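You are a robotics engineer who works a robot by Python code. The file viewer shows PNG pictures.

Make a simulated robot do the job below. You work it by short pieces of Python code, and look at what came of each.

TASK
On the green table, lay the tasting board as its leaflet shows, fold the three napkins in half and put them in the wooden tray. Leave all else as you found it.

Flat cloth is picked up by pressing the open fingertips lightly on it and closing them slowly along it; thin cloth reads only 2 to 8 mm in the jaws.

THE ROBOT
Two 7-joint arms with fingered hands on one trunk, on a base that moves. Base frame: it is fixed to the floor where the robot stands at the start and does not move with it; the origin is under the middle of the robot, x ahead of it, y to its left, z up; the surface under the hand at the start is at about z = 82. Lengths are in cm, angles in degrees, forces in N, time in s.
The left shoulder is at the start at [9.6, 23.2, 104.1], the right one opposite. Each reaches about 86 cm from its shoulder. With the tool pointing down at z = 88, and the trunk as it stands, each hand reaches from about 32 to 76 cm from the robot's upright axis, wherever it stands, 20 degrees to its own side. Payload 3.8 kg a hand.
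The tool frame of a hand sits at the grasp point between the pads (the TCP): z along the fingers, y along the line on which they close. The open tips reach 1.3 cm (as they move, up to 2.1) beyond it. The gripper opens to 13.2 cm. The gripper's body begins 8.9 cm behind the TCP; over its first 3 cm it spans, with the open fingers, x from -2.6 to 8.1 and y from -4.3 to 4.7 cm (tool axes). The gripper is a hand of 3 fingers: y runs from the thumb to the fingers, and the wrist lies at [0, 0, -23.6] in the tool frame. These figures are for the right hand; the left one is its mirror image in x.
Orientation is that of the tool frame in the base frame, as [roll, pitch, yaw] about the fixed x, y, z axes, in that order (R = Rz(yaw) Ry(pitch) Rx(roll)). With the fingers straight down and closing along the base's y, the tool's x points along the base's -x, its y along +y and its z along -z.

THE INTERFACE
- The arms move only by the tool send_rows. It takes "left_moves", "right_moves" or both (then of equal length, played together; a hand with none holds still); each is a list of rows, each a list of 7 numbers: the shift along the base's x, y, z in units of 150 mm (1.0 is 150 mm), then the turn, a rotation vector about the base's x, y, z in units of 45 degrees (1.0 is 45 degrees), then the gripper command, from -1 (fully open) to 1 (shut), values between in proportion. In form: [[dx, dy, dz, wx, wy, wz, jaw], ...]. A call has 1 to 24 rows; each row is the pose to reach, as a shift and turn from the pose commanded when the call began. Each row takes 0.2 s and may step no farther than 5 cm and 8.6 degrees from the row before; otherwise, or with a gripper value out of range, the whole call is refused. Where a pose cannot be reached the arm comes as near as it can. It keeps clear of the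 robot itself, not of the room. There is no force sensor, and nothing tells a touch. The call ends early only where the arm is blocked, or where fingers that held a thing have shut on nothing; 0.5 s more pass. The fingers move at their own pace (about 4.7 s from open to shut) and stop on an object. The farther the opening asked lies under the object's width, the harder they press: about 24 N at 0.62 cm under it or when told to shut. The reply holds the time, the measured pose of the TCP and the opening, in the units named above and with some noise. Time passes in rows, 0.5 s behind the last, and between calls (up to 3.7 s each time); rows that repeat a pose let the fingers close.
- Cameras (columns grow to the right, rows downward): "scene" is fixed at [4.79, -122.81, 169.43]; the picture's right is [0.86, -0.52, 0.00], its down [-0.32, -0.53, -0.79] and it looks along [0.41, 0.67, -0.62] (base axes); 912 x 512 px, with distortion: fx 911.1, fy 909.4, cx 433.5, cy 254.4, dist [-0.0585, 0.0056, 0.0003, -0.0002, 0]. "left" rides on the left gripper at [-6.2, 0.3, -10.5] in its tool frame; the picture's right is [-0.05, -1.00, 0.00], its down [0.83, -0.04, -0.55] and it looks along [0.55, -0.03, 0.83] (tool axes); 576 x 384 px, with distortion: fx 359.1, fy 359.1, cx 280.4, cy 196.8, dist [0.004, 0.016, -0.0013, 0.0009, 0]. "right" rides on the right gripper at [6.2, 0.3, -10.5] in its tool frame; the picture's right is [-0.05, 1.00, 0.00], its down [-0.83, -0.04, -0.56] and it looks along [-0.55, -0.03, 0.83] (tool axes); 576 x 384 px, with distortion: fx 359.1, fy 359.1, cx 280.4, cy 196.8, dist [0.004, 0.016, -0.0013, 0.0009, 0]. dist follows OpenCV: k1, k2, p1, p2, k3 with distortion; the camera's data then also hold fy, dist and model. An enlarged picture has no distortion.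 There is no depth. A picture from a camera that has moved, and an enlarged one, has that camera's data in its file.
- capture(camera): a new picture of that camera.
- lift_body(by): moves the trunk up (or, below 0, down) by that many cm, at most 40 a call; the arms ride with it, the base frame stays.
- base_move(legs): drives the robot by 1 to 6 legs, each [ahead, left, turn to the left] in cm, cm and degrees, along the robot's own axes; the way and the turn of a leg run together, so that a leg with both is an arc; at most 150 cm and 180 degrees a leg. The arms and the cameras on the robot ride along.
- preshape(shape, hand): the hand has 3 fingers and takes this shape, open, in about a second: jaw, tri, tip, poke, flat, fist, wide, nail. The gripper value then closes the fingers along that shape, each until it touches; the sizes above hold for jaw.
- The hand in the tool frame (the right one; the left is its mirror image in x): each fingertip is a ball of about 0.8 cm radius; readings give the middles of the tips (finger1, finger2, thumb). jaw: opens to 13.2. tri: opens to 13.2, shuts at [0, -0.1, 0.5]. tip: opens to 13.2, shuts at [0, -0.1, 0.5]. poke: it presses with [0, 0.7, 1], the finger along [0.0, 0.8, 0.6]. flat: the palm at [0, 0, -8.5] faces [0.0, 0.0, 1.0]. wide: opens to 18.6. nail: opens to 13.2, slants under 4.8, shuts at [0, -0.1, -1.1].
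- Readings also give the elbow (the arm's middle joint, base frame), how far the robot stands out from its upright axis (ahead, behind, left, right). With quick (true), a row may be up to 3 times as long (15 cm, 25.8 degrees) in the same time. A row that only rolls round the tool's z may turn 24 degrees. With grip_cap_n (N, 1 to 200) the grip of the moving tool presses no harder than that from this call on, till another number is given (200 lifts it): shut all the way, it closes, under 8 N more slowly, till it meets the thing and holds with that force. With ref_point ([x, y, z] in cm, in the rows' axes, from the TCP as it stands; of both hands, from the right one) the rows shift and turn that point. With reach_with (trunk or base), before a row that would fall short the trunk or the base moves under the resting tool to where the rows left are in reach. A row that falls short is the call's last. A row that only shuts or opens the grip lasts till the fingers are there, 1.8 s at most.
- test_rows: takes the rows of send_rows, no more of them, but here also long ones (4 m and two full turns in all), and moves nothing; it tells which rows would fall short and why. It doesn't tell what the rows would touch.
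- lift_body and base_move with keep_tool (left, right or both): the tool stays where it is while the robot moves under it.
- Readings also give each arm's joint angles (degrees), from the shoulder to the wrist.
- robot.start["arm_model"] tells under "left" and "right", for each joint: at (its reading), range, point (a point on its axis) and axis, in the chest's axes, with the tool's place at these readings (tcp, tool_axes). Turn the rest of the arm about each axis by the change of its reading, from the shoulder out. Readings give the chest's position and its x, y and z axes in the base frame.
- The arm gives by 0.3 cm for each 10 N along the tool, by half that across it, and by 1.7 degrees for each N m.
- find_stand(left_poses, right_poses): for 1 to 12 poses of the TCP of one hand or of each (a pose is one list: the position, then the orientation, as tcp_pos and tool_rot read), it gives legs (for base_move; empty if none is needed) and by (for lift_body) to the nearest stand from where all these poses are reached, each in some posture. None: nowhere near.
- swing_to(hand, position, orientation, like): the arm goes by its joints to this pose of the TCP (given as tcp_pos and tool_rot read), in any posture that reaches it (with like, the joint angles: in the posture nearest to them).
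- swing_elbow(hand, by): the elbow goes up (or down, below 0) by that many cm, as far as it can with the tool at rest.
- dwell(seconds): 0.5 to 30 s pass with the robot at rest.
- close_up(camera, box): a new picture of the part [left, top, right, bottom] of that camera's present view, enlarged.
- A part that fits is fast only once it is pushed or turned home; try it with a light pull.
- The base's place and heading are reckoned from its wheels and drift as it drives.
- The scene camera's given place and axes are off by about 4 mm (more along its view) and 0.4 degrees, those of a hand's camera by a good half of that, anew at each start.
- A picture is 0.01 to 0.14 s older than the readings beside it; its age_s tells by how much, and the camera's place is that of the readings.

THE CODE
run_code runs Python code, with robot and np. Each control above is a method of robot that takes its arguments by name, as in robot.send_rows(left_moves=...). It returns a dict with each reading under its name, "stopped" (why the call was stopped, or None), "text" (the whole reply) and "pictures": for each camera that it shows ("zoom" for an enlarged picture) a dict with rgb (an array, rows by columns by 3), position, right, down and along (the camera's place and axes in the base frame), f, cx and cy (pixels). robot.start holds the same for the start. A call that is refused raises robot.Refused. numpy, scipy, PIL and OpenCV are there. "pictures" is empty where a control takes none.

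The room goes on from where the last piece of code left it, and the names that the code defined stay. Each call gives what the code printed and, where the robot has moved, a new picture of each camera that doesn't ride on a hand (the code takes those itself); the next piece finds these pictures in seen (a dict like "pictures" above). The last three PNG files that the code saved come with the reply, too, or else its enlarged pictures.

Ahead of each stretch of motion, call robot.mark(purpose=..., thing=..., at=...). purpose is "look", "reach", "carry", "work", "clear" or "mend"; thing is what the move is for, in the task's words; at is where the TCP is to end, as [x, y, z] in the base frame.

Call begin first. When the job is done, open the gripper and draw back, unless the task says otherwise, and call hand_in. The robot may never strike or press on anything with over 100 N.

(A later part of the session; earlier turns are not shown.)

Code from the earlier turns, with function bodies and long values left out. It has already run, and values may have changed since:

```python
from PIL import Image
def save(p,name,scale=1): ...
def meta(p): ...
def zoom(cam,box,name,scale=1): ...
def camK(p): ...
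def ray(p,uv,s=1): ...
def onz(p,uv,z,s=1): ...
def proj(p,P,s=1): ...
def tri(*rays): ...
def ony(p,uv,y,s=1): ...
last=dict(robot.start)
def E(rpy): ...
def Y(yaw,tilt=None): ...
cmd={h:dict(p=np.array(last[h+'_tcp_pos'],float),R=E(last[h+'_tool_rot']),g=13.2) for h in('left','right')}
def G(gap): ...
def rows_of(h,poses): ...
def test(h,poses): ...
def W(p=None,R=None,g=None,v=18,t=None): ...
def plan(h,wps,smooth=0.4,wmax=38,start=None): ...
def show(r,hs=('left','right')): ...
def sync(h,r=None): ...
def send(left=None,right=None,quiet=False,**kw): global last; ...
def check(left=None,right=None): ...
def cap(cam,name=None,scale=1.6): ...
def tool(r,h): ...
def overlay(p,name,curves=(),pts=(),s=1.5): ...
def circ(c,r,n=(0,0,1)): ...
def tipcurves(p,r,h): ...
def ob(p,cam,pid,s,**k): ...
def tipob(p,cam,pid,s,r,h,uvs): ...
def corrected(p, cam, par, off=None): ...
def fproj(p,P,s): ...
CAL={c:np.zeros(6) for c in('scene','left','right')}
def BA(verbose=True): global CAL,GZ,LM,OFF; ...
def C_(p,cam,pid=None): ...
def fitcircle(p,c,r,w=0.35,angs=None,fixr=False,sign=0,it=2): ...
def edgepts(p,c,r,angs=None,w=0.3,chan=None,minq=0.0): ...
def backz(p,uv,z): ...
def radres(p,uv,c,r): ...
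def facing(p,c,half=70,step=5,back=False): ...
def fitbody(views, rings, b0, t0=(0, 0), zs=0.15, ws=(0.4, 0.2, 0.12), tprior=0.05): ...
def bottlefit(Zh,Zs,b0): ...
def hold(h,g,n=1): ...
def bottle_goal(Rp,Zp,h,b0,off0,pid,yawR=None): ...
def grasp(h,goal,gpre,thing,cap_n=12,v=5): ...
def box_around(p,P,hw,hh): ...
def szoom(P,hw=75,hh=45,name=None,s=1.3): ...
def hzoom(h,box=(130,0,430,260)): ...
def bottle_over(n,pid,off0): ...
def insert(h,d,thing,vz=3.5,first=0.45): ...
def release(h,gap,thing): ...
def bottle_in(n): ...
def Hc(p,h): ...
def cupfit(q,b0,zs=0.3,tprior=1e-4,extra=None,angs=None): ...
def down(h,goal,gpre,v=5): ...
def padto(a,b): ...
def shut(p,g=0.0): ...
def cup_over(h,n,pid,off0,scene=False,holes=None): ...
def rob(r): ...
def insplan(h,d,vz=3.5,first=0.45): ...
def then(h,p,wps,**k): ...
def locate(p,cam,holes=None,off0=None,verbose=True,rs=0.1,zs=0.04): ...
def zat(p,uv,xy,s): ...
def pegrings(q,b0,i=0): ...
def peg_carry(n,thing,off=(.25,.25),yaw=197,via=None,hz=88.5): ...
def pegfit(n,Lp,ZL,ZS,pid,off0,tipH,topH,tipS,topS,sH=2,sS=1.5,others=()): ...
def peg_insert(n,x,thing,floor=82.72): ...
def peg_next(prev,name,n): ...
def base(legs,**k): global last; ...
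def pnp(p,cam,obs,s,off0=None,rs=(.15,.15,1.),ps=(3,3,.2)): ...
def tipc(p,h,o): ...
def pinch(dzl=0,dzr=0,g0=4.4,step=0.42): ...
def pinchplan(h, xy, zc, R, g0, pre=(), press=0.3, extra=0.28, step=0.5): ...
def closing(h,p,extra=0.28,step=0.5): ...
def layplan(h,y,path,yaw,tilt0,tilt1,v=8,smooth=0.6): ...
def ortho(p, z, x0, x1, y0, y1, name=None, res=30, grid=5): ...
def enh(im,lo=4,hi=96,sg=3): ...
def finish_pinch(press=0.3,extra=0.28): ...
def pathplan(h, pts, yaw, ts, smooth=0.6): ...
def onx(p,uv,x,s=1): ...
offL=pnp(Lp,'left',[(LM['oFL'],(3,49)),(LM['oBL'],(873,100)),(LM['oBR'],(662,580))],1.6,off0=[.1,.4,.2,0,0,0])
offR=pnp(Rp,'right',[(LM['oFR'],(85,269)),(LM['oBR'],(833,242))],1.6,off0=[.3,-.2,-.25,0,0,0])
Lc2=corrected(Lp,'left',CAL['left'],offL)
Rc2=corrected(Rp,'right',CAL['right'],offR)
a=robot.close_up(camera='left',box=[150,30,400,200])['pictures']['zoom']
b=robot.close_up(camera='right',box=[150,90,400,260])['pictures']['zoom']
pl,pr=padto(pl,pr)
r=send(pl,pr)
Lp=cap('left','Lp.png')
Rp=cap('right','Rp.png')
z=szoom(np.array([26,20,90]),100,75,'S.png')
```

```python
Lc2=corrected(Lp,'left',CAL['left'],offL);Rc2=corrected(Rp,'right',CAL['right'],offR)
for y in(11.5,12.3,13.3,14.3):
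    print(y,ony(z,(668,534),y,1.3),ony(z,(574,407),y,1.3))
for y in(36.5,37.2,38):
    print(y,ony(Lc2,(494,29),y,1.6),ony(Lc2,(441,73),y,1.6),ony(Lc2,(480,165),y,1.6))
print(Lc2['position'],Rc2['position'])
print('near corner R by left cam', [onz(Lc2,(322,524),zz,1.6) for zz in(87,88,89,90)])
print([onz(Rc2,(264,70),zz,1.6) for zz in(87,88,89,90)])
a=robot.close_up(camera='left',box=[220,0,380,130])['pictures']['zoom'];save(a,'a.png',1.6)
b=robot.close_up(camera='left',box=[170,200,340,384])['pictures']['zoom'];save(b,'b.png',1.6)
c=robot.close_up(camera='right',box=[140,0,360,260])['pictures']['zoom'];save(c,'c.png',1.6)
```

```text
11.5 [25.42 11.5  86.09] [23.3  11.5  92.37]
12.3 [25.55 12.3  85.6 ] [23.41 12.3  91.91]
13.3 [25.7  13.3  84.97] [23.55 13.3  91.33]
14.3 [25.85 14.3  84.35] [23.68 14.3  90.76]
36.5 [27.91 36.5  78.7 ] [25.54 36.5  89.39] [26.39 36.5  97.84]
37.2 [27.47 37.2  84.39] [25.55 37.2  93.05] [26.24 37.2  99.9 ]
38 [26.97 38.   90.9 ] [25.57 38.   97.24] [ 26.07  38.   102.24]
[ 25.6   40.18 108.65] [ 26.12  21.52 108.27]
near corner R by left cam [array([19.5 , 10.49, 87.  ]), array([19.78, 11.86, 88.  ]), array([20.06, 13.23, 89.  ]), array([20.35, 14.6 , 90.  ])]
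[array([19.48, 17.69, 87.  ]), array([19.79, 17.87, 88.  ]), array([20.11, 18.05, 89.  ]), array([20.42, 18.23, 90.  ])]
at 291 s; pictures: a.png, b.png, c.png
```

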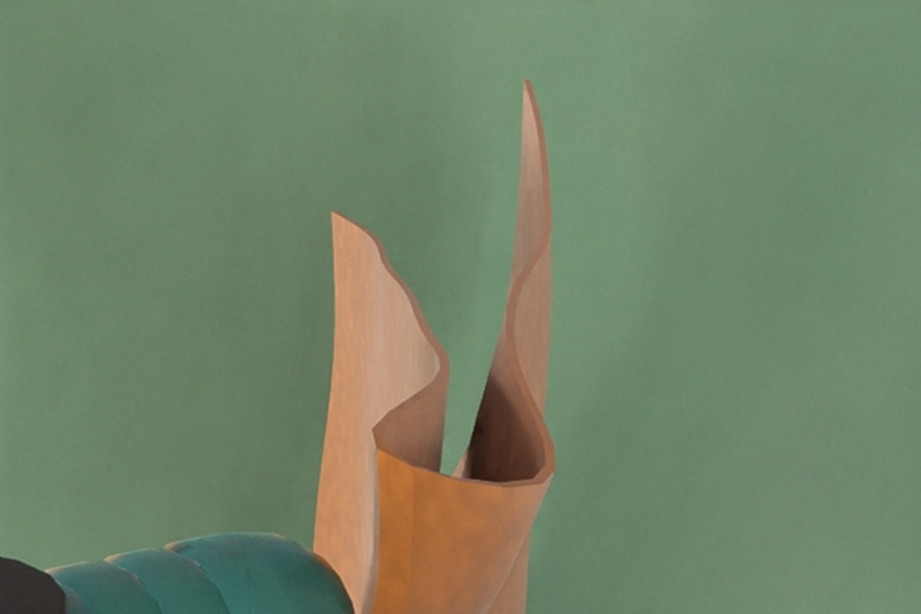

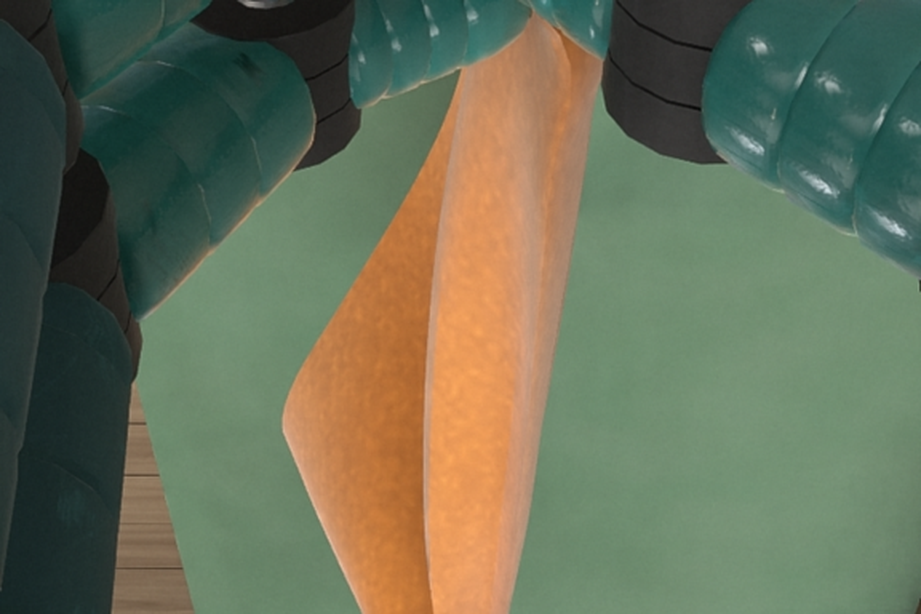

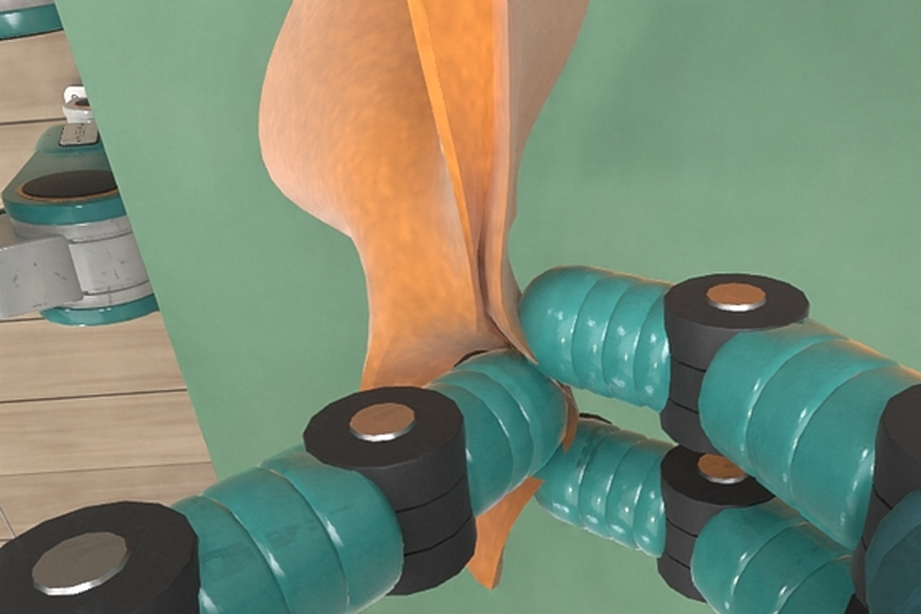

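```python
def moved(pc,tcp_now,rot_now,tcp_old,rot_old):
    Rn=E(rot_now);Ro=E(rot_old);D=Ro*Rn.inv();q=dict(pc)
    q['position']=np.array(tcp_old)+D.apply(np.array(pc['position'])-np.array(tcp_now))
    for k in('right','down','along'): q[k]=D.apply(np.array(pc[k]))
    return q
Lo=moved(Lc2,np.array(last['left_tcp_pos'])+offL[:3],last['left_tool_rot'],np.array([26.53,33.7,82.98])+offL[:3],[179.0,0,-89.6])
Ro=moved(Rc2,np.array(last['right_tcp_pos'])+offR[:3],last['right_tool_rot'],np.array([26.82,15.27,83.05])+offR[:3],[179.0,-0.1,90.1])
for uv in[(0,155),(62,272),(921,410),(858,525),(0,80),(921,150)]: print('L',uv,onz(Lo,uv,82.15,1.6))
for uv in[(0,175),(45,270),(90,365),(921,335)]: print('R',uv,onz(Ro,uv,82.15,1.6))
print('crest L',onz(Lo,(462,160),84,1.6),'crest R',onz(Ro,(433,408),84,1.6),onz(Ro,(427,0),84,1.6))
for uv in[(414,560),(983,392),(565,478),(637,462)]: print(uv,onz(z if False else szoom(np.array([28,22,83]),110,70),uv,82.1 if uv[1] in(560,392) else 83.3,1.3))
c=szoom(np.array([25,15,90]),40,40,'c.png',s=1.2)
```

```text
L (0, 155) [17.74 35.96 82.15]
L (62, 272) [18.1  33.28 82.15]
L (921, 410) [39.44 30.49 82.15]
L (858, 525) [39.93 25.76 82.15]
L (0, 80) [18.3  37.42 82.15]
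L (921, 150) [36.03 37.13 82.15]
R (0, 175) [18.57 17.68 82.15]
R (45, 270) [18.5  15.59 82.15]
R (90, 365) [18.44 13.   82.15]
R (921, 335) [38.17 12.78 82.15]
crest L [27.05 37.07 84.  ] crest R [26.67 12.84 84.  ] [27.04 20.47 84.  ]
(414, 560) [18.62 12.55 82.1 ]
(983, 392) [39.52 12.67 82.1 ]
(565, 478) [24.33 13.05 83.3 ]
(637, 462) [26.82 12.75 83.3 ]
at 291 s; pictures: c.png
```

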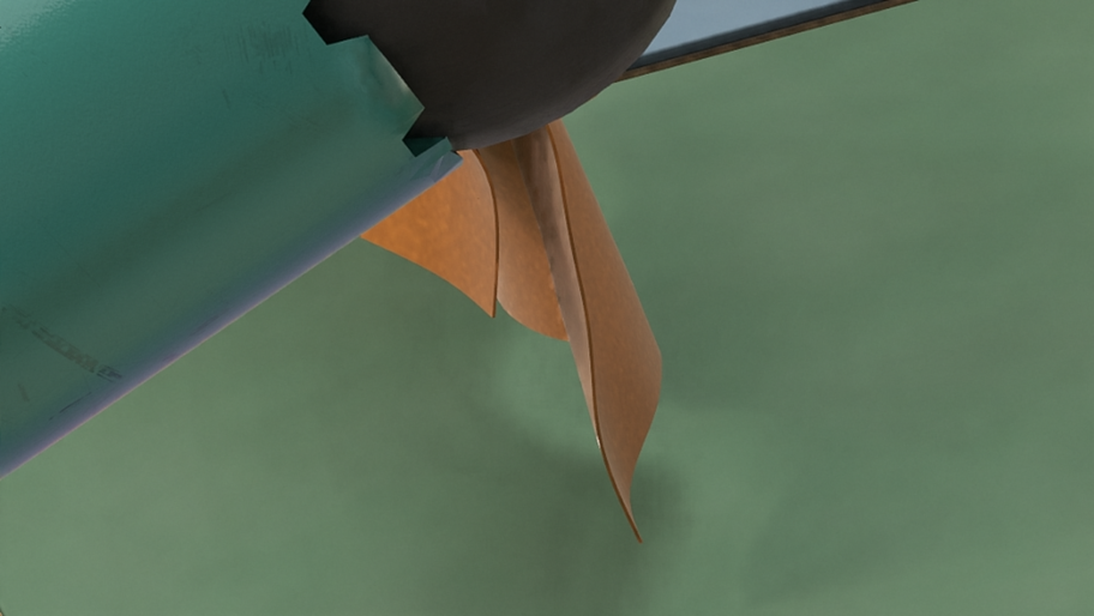

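```python
pl=plan('left',[W((15.3,3.9,98.3),Y(271.6),v=13)],smooth=.8)
pr=plan('right',[W((15.9,-14.2,98.6),Y(91.6),v=13)],smooth=.8)
pl,pr=padto(pl,pr)
print(len(pl),check(pl,pr),[round(float(np.linalg.norm(a[0]-b[0])),2) for a,b in zip(pl,pr)])
robot.mark(purpose='carry',thing='orange napkin',at=[15.6,-60.4,98.4])
r=send(pl,pr)
if not r['stopped'] and min(r['left_finger_gap'],r['right_finger_gap'])>0.2:
    zz=szoom(np.array([16,-6,90]),100,75,'S.png')
    r=base([[0,-55.1,0]])
    for h in cmd: cmd[h]['g']=0.0
Lp=cap('left','Lp.png');Rp=cap('right','Rp.png')
```

```text
17 True [18.23, 18.3, 18.41, 18.57, 18.75, 18.93, 19.11, 19.29, 19.48, 19.66, 19.84, 20.02, 19.85, 19.42, 18.95, 18.44, 18.11]
t 294.3 stopped: None
  left [15.25, 3.9, 98.2] [-180.0, 0.1, -88.6] gap 0.53 err [-0.05 -0.   -0.1 ] q [152.2, 40.7, -81.3, 105.9, -56.5, 86.3, 98.2]
  right [15.69, -14.16, 98.3] [180.0, -0.1, 91.7] gap 0.46 err [-0.21  0.04 -0.3 ] q [124.2, 90.6, -54.9, 129.4, 123.2, -104.1, 72.6]
time: 300.2
left_tcp_pos: [14.64, -52.25, 98.22]
left_tool_rot: [180.0, 0.0, -89.2]
left_finger_gap: 0.53
left_shape: jaw
left_fingertips: [[-1.22, 0.8, 0.42], [1.24, 0.79, 0.4], [0.0, -0.04, 0.04]]
left_joint angles: [152.2, 40.7, -81.3, 105.9, -56.5, 86.3, 98.1]
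left_elbow: [16.01, -22.42, 122.2]
right_tcp_pos: [14.87, -70.26, 98.31]
right_tool_rot: [180.0, -0.2, 91.1]
right_finger_gap: 0.46
right_shape: jaw
right_fingertips: [[1.24, 0.59, 0.29], [-1.23, 0.68, 0.29], [-0.05, -0.39, 0.08]]
right_joint angles: [124.3, 90.6, -54.9, 129.4, 123.2, -104.1, 72.5]
right_elbow: [4.5, -96.9, 113.11]
trunk travel left (down, up): [-32.6, 15.5]
robot x, y, heading: [-20.32, -46.81, -0.5]
stands out: [44.0, 28.0, 31.0, 56.0]
chest position: [-15.56, -46.87, 102.61]
chest axes: [[0.8584, -0.0082, -0.5129], [0.0097, 1.0, 0.0002], [0.5129, -0.0051, 0.8584]]
at 300 s; pictures: scene, S.png, Lp.png, Rp.png
```

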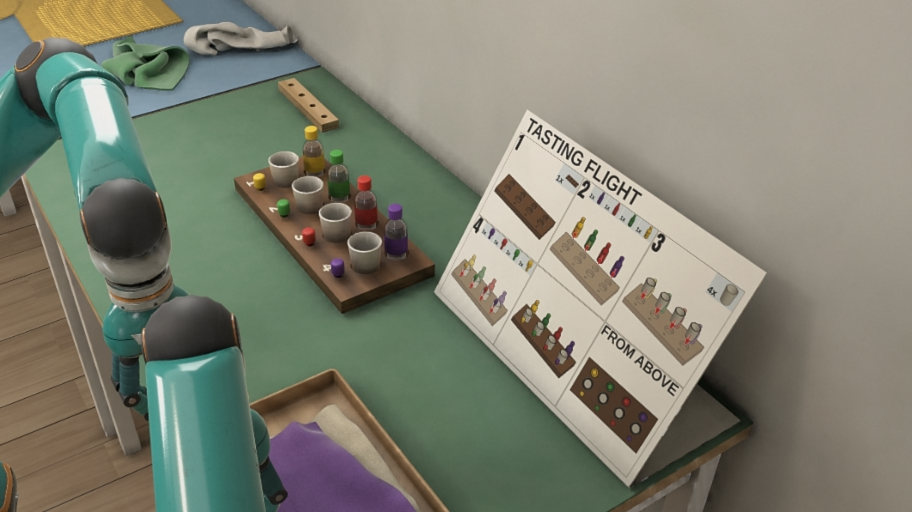

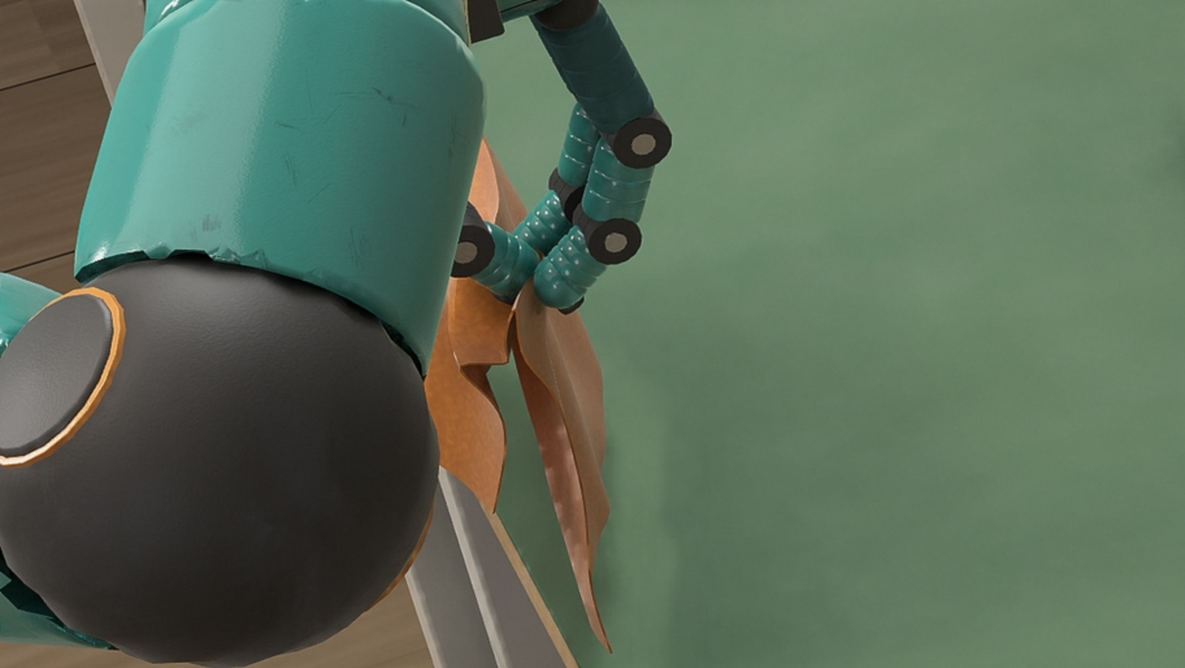

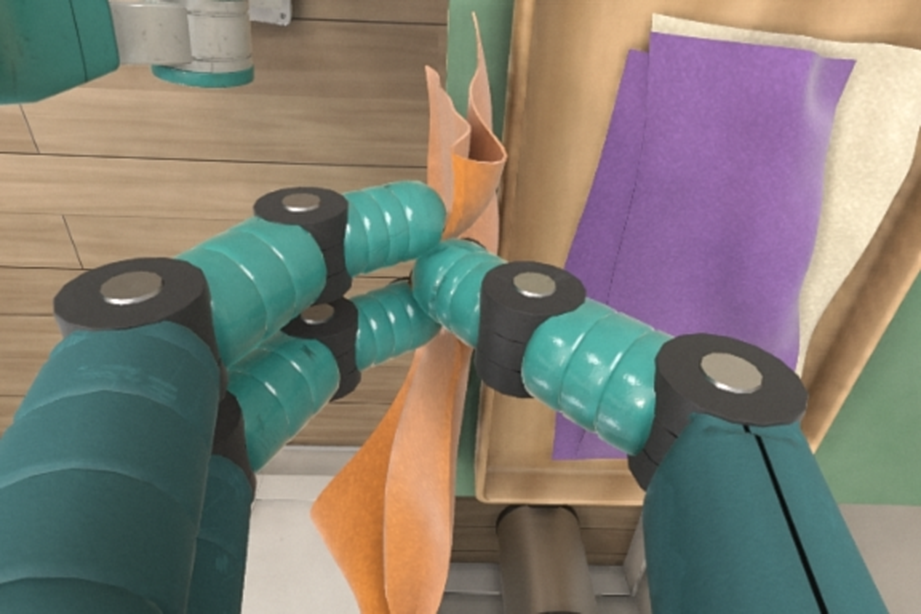

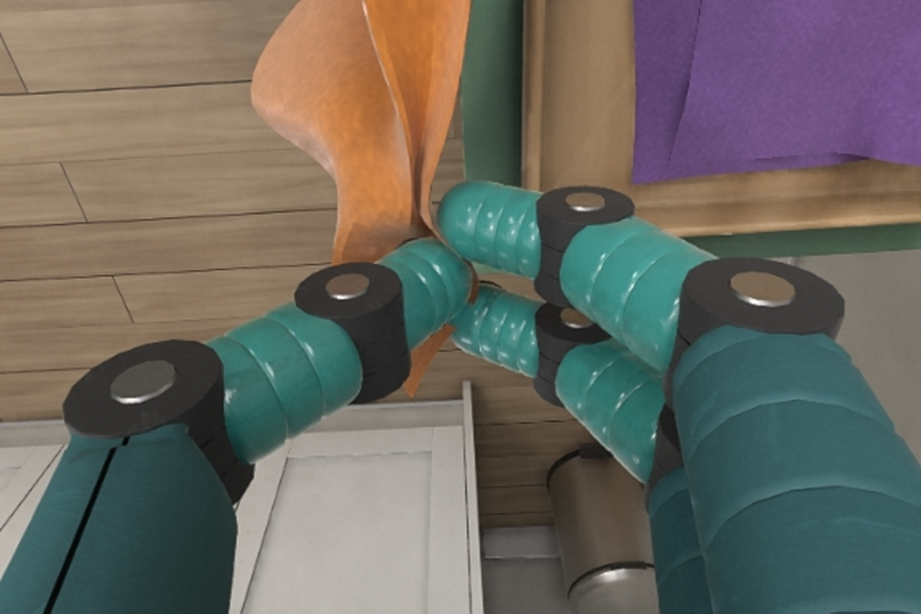

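```python
Lc=corrected(Lp,'left',CAL['left'],np.zeros(6));Rc=corrected(Rp,'right',CAL['right'],np.zeros(6))
for nm,c,pts in(('L',Lc,[((653,14),83.1),((477,500),84.8),((513,2),84.8),((629,49),83.0),((650,32),83.3),((553,459),83),((640,505),84.8)]),('R',Rc,[((632,182),82.9),((524,2),84.8),((521,185),84.8),((920,222),84.8),((740,234),84.8)])):
    for uv,zq in pts: print(nm,uv,onz(c,uv,zq,1.6))
for y in(-17.8,-17,-16,-15):
    print(y,[ony(zz,uv,y,1.3) for uv in[(610,653),(494,512),(457,360),(507,364),(513,315),(530,280)]])
im=Image.fromarray(np.asarray(zz['rgb'],np.uint8));w,h_=im.size;print(w,h_)
im.crop((300,90,520,510)).resize((660,1260),Image.LANCZOS).save('a.png')
```

```text
L (653, 14) [ 22.49 -48.43  83.1 ]
L (477, 500) [ 18.04 -75.93  84.8 ]
L (513, 2) [ 16.77 -48.22  84.8 ]
L (629, 49) [ 21.89 -49.74  83.  ]
L (650, 32) [ 22.48 -49.04  83.3 ]
L (553, 459) [ 22.81 -73.84  83.  ]
L (640, 505) [ 28.43 -75.71  84.8 ]
R (632, 182) [ 23.12 -74.16  82.9 ]
R (524, 2) [ 17.6 -66.5  84.8]
R (521, 185) [ 17.78 -73.41  84.8 ]
R (920, 222) [ 35.42 -75.71  84.8 ]
R (740, 234) [ 27.73 -76.03  84.8 ]
-17.8 [array([ 14.8 , -17.8 ,  85.63]), array([ 12.75, -17.8 ,  92.26]), array([ 13.01, -17.8 ,  97.96]), array([ 14.31, -17.8 ,  97.3 ]), array([ 14.85, -17.8 ,  98.91]), array([ 15.58, -17.8 ,  99.92])]
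-17 [array([ 14.87, -17.  ,  84.99]), array([ 12.81, -17.  ,  91.67]), array([ 13.07, -17.  ,  97.41]), array([ 14.38, -17.  ,  96.75]), array([ 14.93, -17.  ,  98.37]), array([ 15.66, -17.  ,  99.39])]
-16 [array([ 14.97, -16.  ,  84.19]), array([ 12.88, -16.  ,  90.93]), array([ 13.15, -16.  ,  96.73]), array([ 14.47, -16.  ,  96.06]), array([ 15.03, -16.  ,  97.69]), array([ 15.76, -16.  ,  98.72])]
-15 [array([ 15.06, -15.  ,  83.39]), array([ 12.96, -15.  ,  90.19]), array([ 13.22, -15.  ,  96.04]), array([ 14.56, -15.  ,  95.37]), array([ 15.12, -15.  ,  97.02]), array([ 15.87, -15.  ,  98.06])]
912 514
at 300 s; pictures: a.png
```

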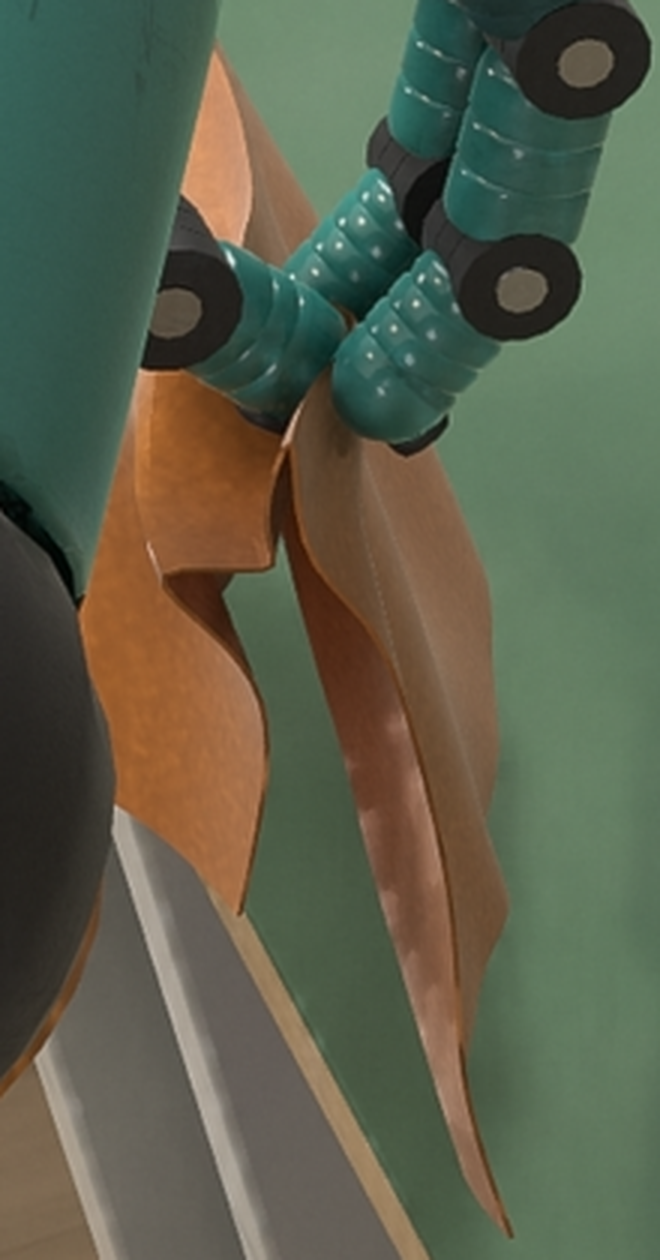

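```python
ts=[.6,.7,.6,.6]
pl=pathplan('left',[(17.0,-51.5,98.0,0),(19.3,-51.2,95.6,2),(21.6,-51.2,93.6,3),(20.9,-51.2,92.4,4)],272,ts)
pr=pathplan('right',[(17.8,-69.5,98.4,0),(20.4,-69.2,95.9,2),(22.8,-69.2,93.8,3),(22.8,-69.1,92.2,4)],92,ts)
print(len(pl),len(pr),check(pl,pr),[round(float(np.linalg.norm(a[0]-b[0])),2) for a,b in zip(pl,pr)])
robot.mark(purpose='carry',thing='orange napkin',at=[21.8,-60.2,92.3])
r=send(pl,pr)
Lp=cap('left','Lp.png');Rp=cap('right','Rp.png')
z=szoom(np.array([22,-54,86]),100,60,'S.png')
```

```text
16 16 True [18.01, 18.01, 18.01, 18.02, 18.02, 18.03, 18.03, 18.03, 18.04, 18.04, 18.04, 18.03, 18.02, 18.01, 18.0, 18.0]
t 303.7 stopped: None
  left [20.93, -51.15, 92.4] [176.1, 0.3, -87.8] gap 0.53 err [ 0.03  0.05 -0.  ] q [143.1, 40.6, -85.6, 98.9, -61.8, 85.2, 89.5]
  right [22.82, -69.13, 92.23] [-176.2, 0.2, 91.8] gap 0.46 err [ 0.02 -0.03  0.03] q [115.7, 80.3, -60.6, 116.6, 110.5, -102.1, 64.2]
at 304 s; pictures: scene, Lp.png, Rp.png, S.png
```

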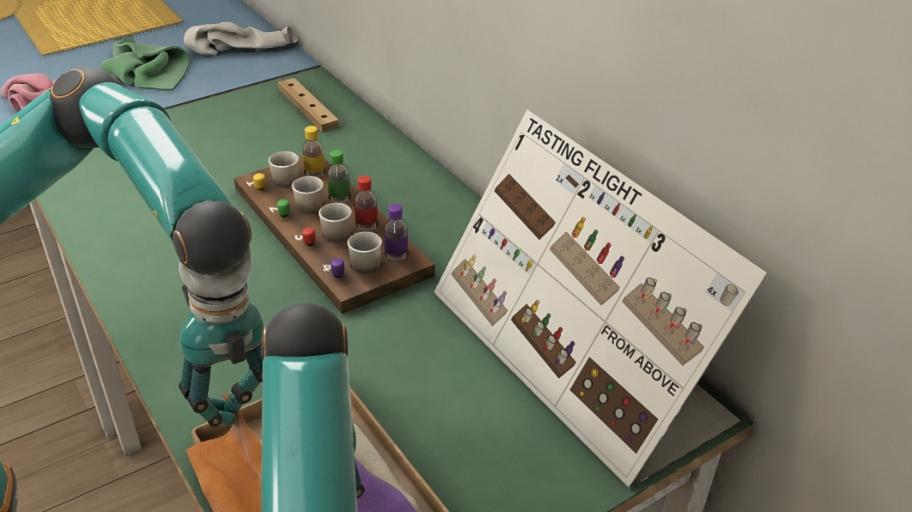

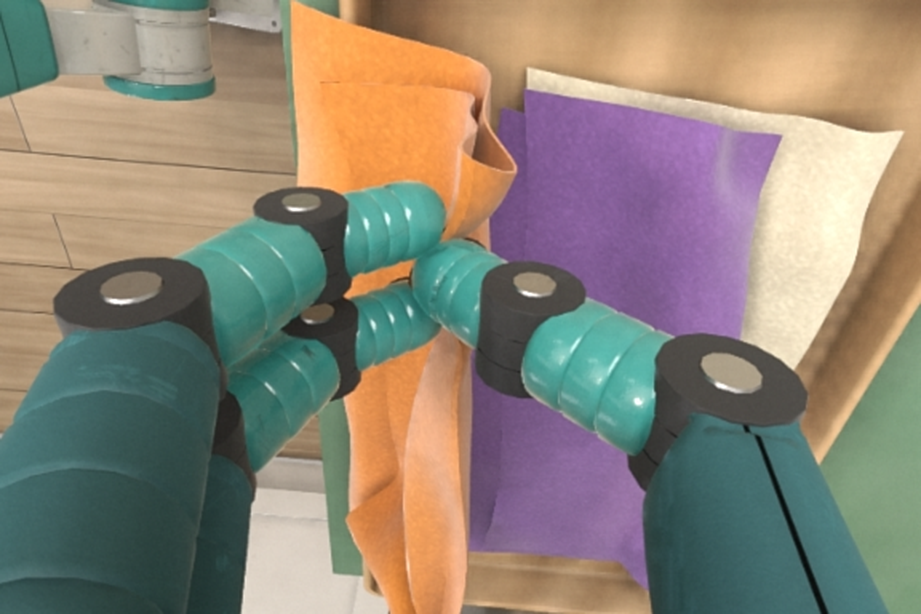

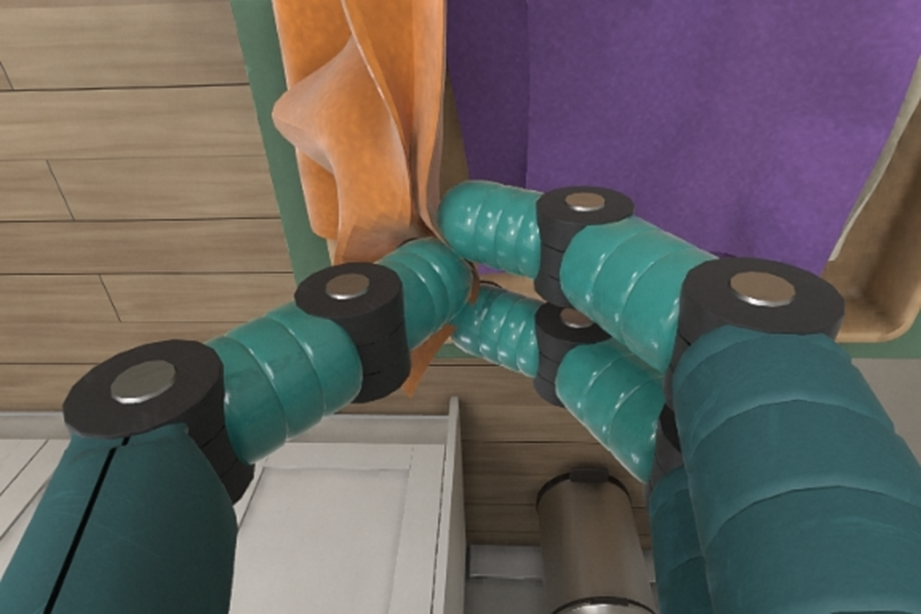

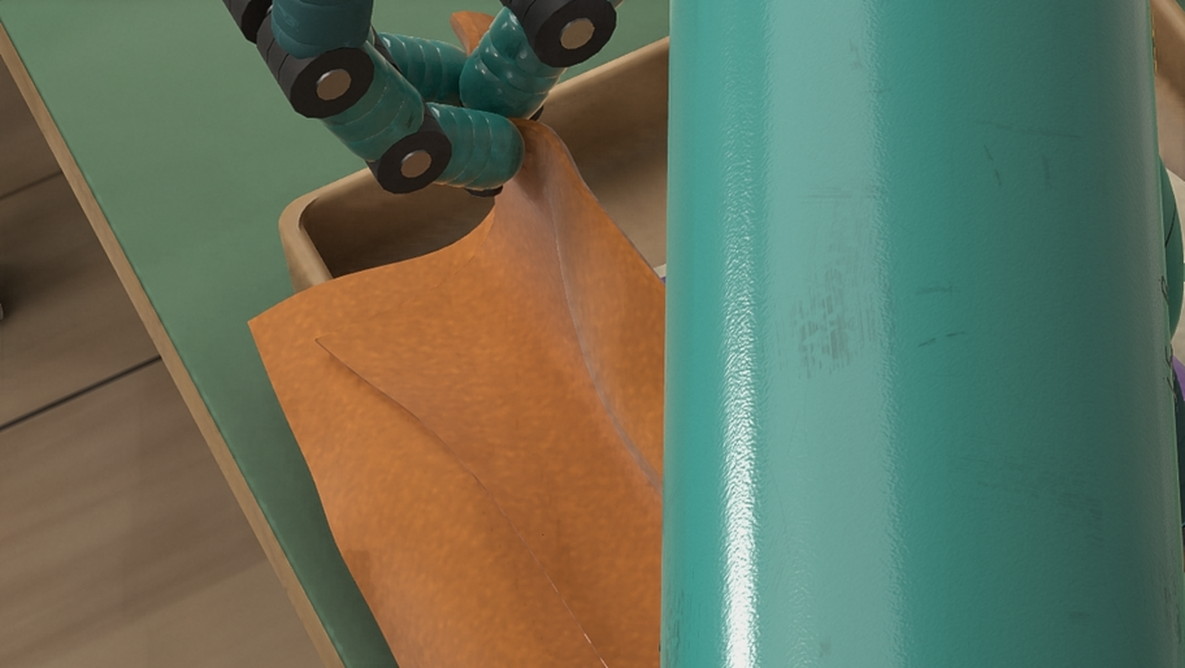

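```python
ts=[.9,.3,.8]
pl=pathplan('left',[(26.2,-51.2,92.6,4),(26.4,-51.2,92.7,4),(22.8,-51.0,92.7,4)],272,ts,smooth=.4)
pr=pathplan('right',[(27.3,-69.2,92.4,4),(27.5,-69.2,92.4,4),(24.3,-69.0,92.2,3)],92,ts,smooth=.4)
print(len(pl),len(pr),check(pl,pr),[round(float(np.linalg.norm(a[0]-b[0])),2) for a,b in zip(pl,pr)])
robot.mark(purpose='carry',thing='orange napkin',at=[23.5,-60,92.4])
r=send(pl,pr)
Lp=cap('left','Lp.png');Rp=cap('right','Rp.png')
z=szoom(np.array([22,-54,86]),100,60,'S.png')
```

```text
12 12 True [18.0, 18.01, 18.01, 18.02, 18.03, 18.03, 18.04, 18.04, 18.05, 18.06, 18.07, 18.07]
t 306.5 stopped: None
  left [22.79, -50.93, 92.67] [176.2, 0.3, -87.8] gap 0.53 err [-0.01  0.07 -0.03] q [142.0, 40.4, -85.4, 95.3, -62.5, 86.7, 86.4]
  right [24.29, -69.01, 92.23] [-176.9, 0.1, 91.9] gap 0.46 err [-0.01 -0.01  0.03] q [116.0, 79.0, -61.5, 114.0, 108.8, -101.9, 62.5]
at 308 s; pictures: scene, Lp.png, Rp.png, S.png
```

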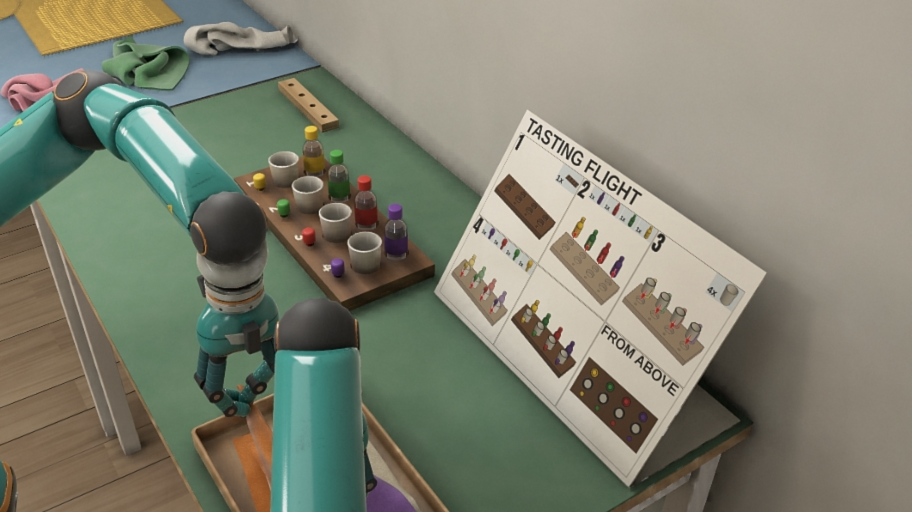

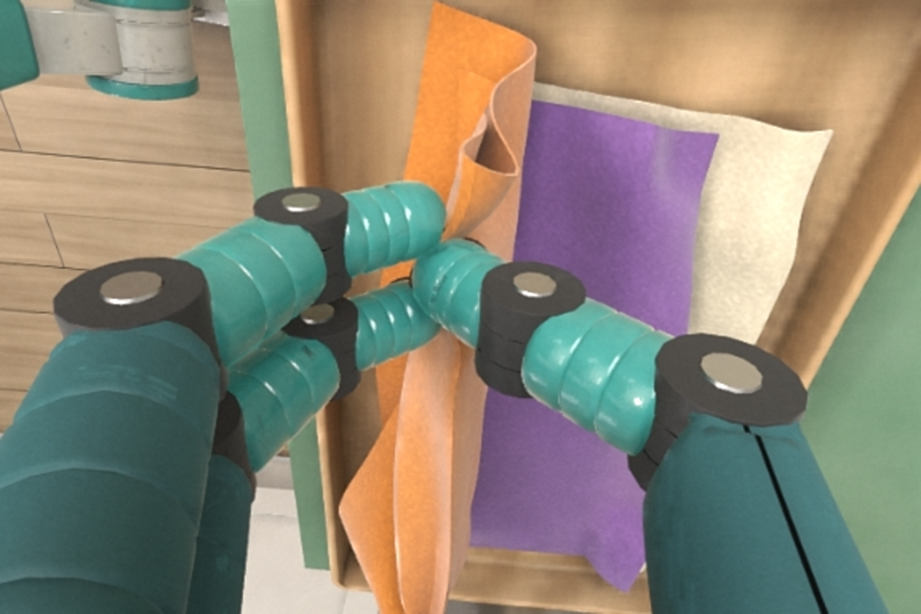

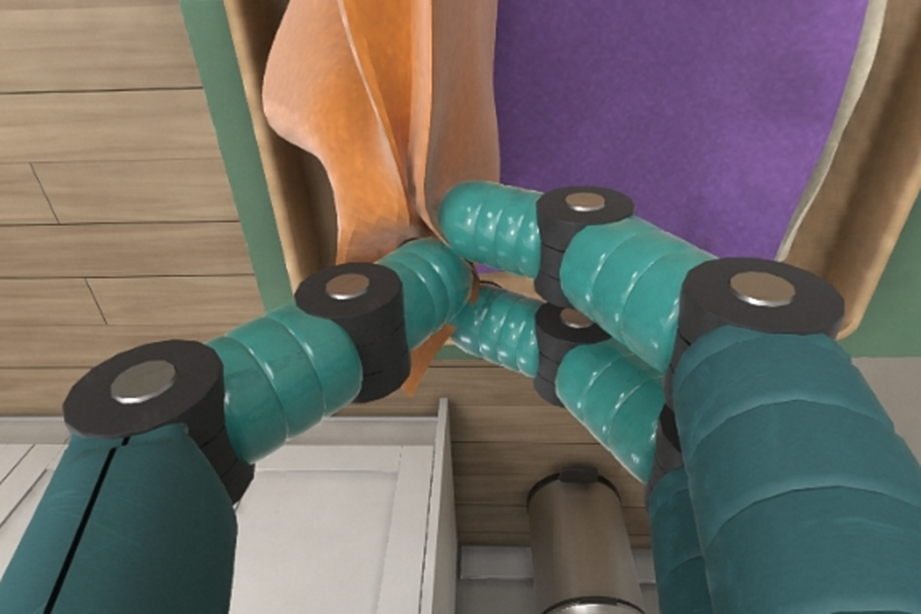

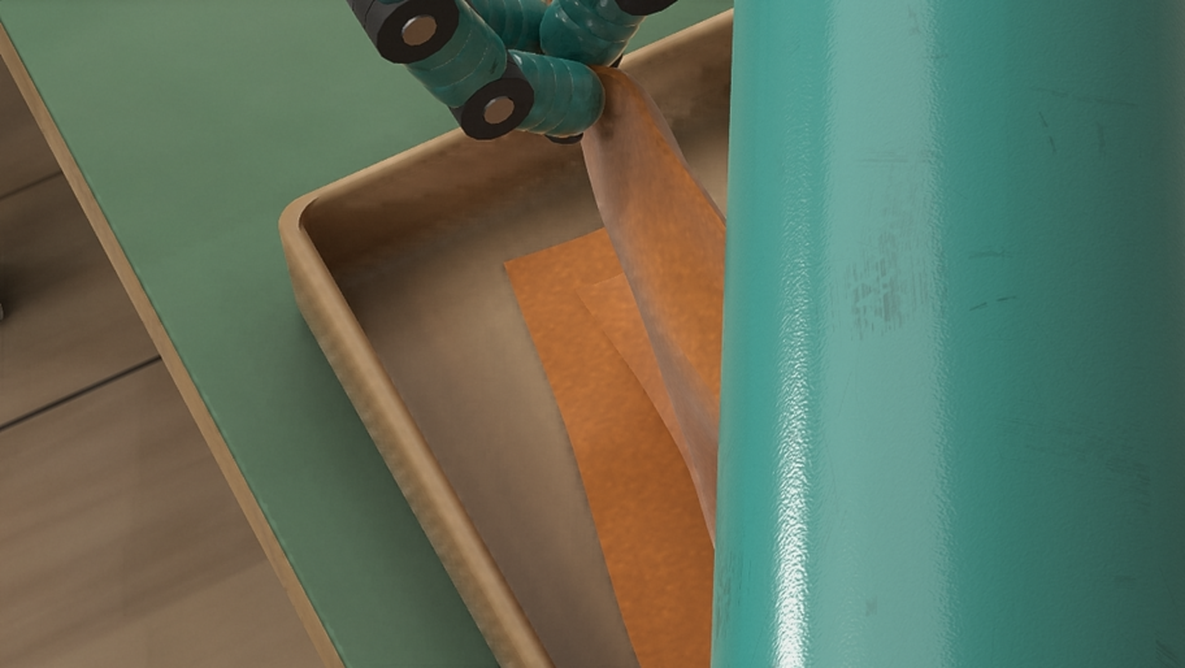

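```python
Lc=corrected(Lp,'left',CAL['left'],np.zeros(6));Rc=corrected(Rp,'right',CAL['right'],np.zeros(6))
print('bot',tri(ray(Lc,(436,2),1.6),ray(z,(504,262),1.3)),'top',tri(ray(Lc,(460,68),1.6),ray(z,(574,289),1.3)))
for uv in[(436,2),(405,180),(377,370),(383,420)]: print(uv,onz(Lc,uv,82.7,1.6))
for uv in[(504,262),(565,425),(600,540),(630,665)]: print(uv,onz(z,uv,82.8,1.3))
for uv in[(574,289),(640,385),(685,460),(714,545)]: print(uv,onz(z,uv,83.1,1.3))
print(onz(Lc,(536,48),84,1.6),onz(Rc,(497,0),84,1.6),onz(Rc,(498,170),84,1.6))
a=robot.close_up(camera='left',box=[230,0,370,130])['pictures']['zoom'];save(a,'a.png',1.6)
c=robot.close_up(camera='right',box=[140,0,360,260])['pictures']['zoom'];save(c,'c.png',1.6)
```

```text
bot (array([ 21.8 , -46.86,  82.91]), [0.40712137642001145, 0.40712137642001084]) top (array([ 22.77, -48.61,  83.13]), [0.4327656043500783, 0.43276560435007333])
(436, 2) [ 21.39 -46.77  82.7 ]
(405, 180) [ 20.7  -52.63  82.7 ]
(377, 370) [ 19.85 -61.79  82.7 ]
(383, 420) [ 20.22 -64.88  82.7 ]
(504, 262) [ 22.21 -46.89  82.8 ]
(565, 425) [ 21.67 -51.88  82.8 ]
(600, 540) [ 21.16 -55.12  82.8 ]
(630, 665) [ 20.49 -58.4   82.8 ]
(574, 289) [ 23.2  -48.68  83.1 ]
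(640, 385) [ 23.42 -51.94  83.1 ]
(685, 460) [ 23.47 -54.33  83.1 ]
(714, 545) [ 23.12 -56.71  83.1 ]
[ 24.6  -47.57  84.  ] [ 25.19 -64.69  84.  ] [ 25.38 -69.57  84.  ]
at 308 s; pictures: a.png, c.png
```

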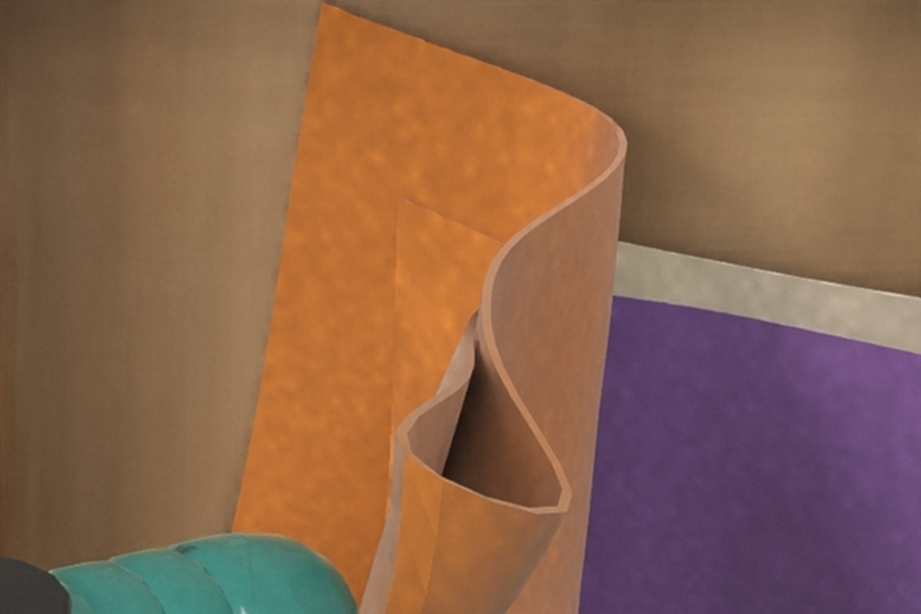

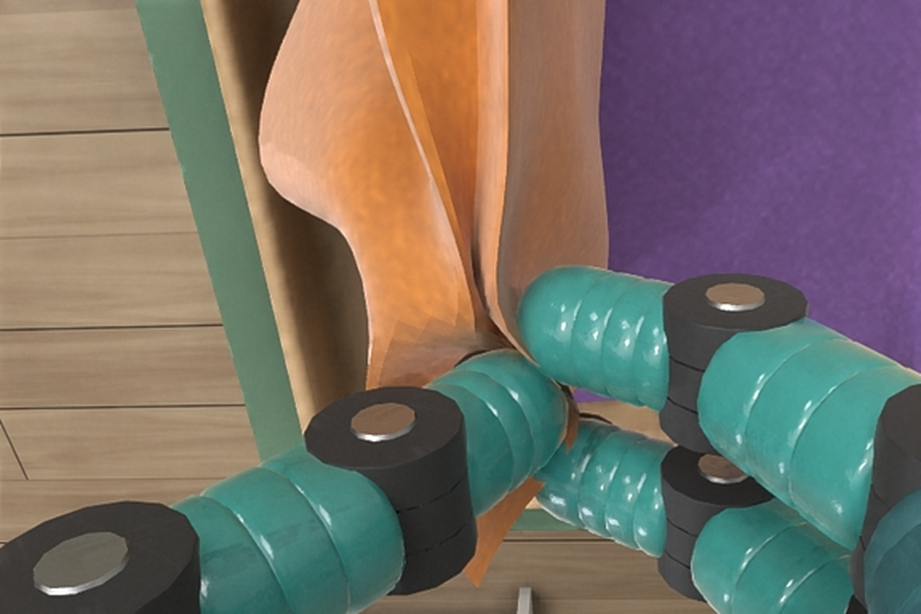

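```python
ts=[.6,.6,.6]
pl=pathplan('left',[(25.3,-50.9,90.6,7),(27.9,-50.9,88.5,10),(30.0,-50.9,86.8,13)],272,ts,smooth=.6)
pr=pathplan('right',[(26.0,-69.0,90.2,6),(28.0,-69.0,88.3,9),(29.9,-69.0,86.8,12)],92,ts,smooth=.6)
print(len(pl),len(pr),check(pl,pr),[round(float(np.linalg.norm(a[0]-b[0])),2) for a,b in zip(pl,pr)])
robot.mark(purpose='carry',thing='orange napkin',at=[30,-60,86.8])
r=send(pl,pr)
Lp=cap('left','Lp.png');Rp=cap('right','Rp.png')
z=szoom(np.array([24,-55,84]),100,60,'S.png')
```

```text
12 12 True [18.07, 18.08, 18.09, 18.1, 18.11, 18.11, 18.1, 18.1, 18.1, 18.1, 18.1, 18.1]
t 310.3 stopped: None
  left [29.98, -50.83, 86.74] [167.1, 0.5, -88.3] gap 0.53 err [-0.02  0.07 -0.06] q [132.6, 32.9, -87.5, 71.6, -62.1, 91.3, 68.0]
  right [29.89, -68.96, 86.78] [-168.2, -0.3, 92.0] gap 0.46 err [-0.01  0.04 -0.02] q [111.6, 68.6, -65.9, 94.8, 105.2, -103.7, 51.5]
at 310 s; pictures: scene, Lp.png, Rp.png, S.png
```

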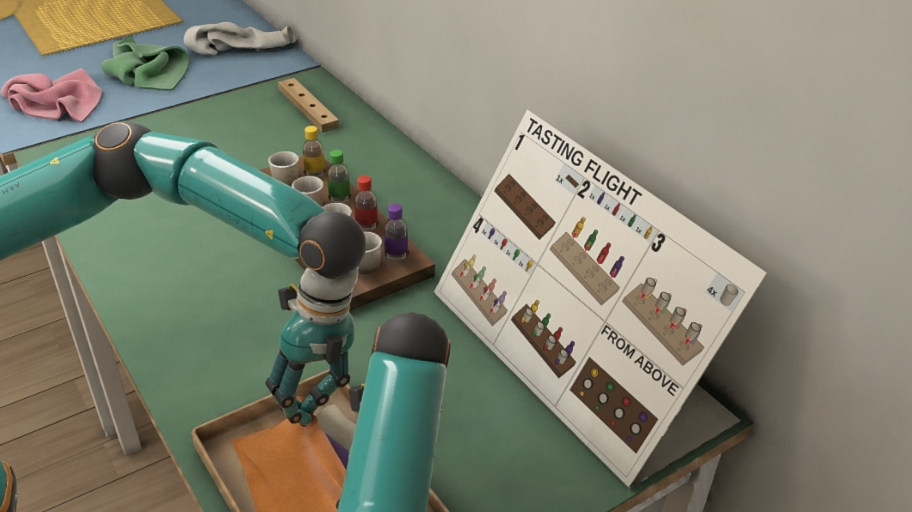

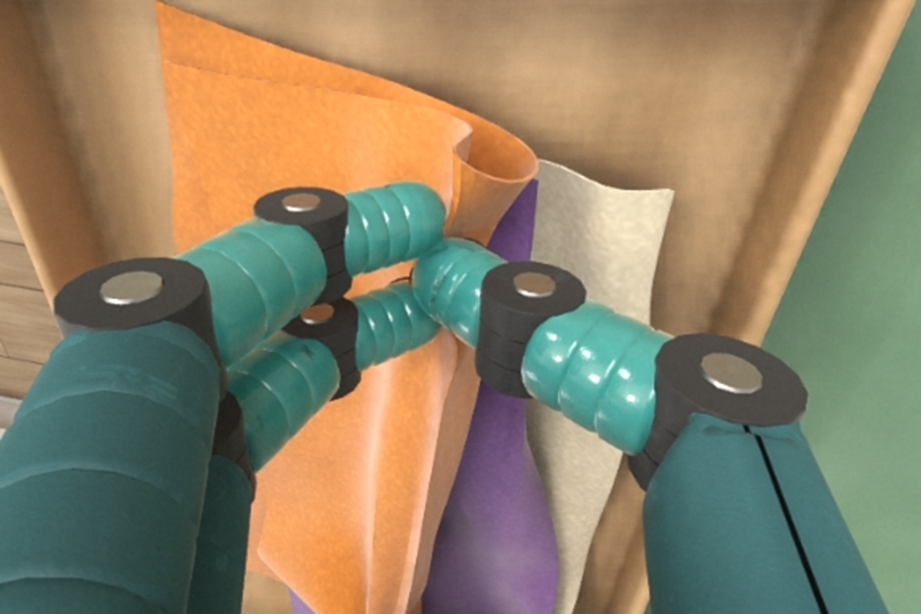

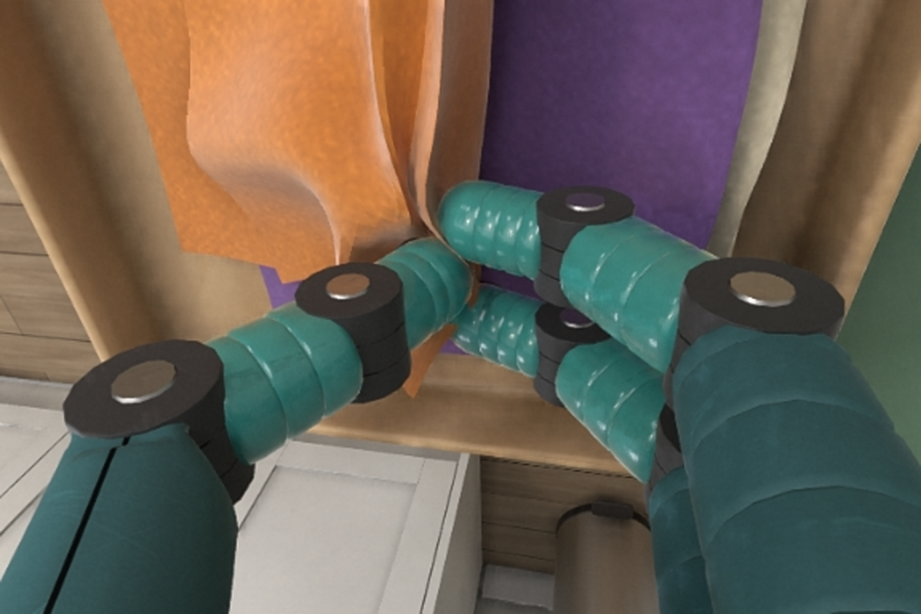

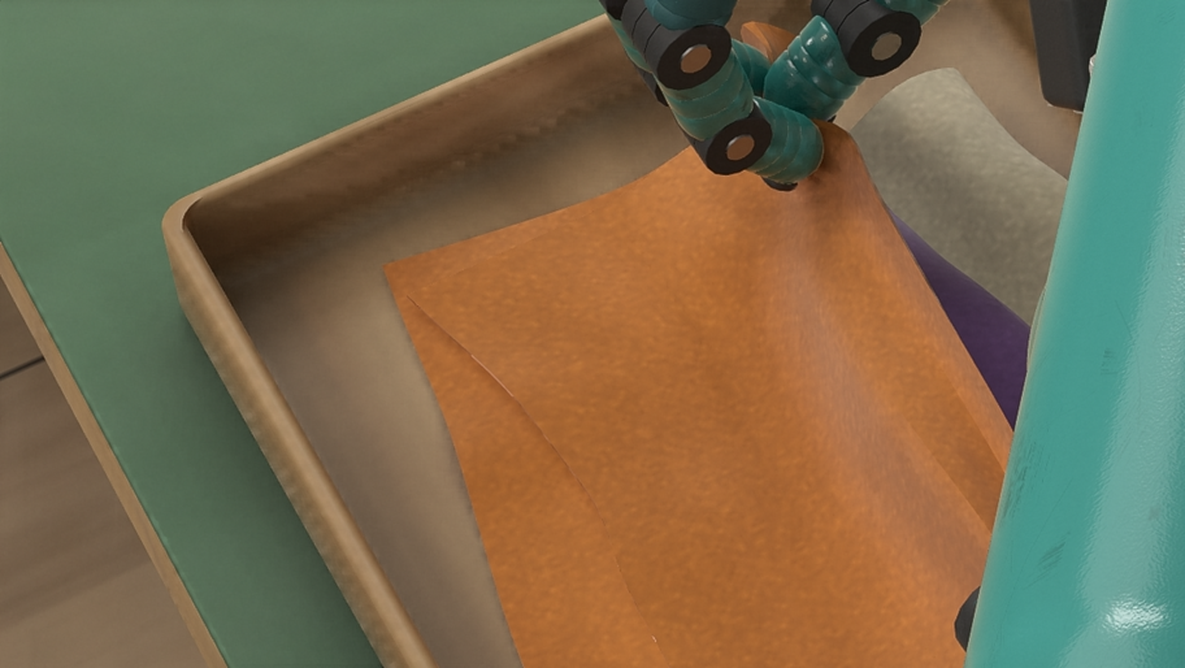

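```python
Lc=corrected(Lp,'left',CAL['left'],np.zeros(6));Rc=corrected(Rp,'right',CAL['right'],np.zeros(6))
ortho(Lc,83.3,15,42,-78,-43,'oL.png',res=26)
c=robot.close_up(camera='right',box=[60,0,330,260])['pictures']['zoom'];save(c,'c.png',1.8)
b=robot.close_up(camera='left',box=[140,230,330,384])['pictures']['zoom'];save(b,'b.png',1.6)
for uv,zq in[((182,249),82.9),((280,283),83.3),((188,150),84.5),((190,0),83.5),((105,0),82.9),((492,0),84.5),((482,170),84.5)]: print(uv,onz(Rc,uv,zq,1.6))
for uv,zq in[((155,2),82.9),((162,60),83.1)]: print(uv,onz(Lc,uv,zq,1.6))
print(tri(ray(Rc,(188,150),1.6),ray(Lc,(258,552),1.6)))
```

```text
(182, 249) [ 20.56 -70.97  82.9 ]
(280, 283) [ 23.9  -71.58  83.3 ]
(188, 150) [ 22.91 -67.25  84.5 ]
(190, 0) [ 23.26 -64.16  83.5 ]
(105, 0) [ 20.58 -64.26  82.9 ]
(492, 0) [ 30.24 -64.01  84.5 ]
(482, 170) [ 30.12 -67.29  84.5 ]
(155, 2) [ 21.38 -46.87  82.9 ]
(162, 60) [ 21.43 -48.14  83.1 ]
(array([ 22.37, -67.49,  83.83]), [0.02711236975346112, 0.02711236975347614])
at 310 s; pictures: oL.png, c.png, b.png
```

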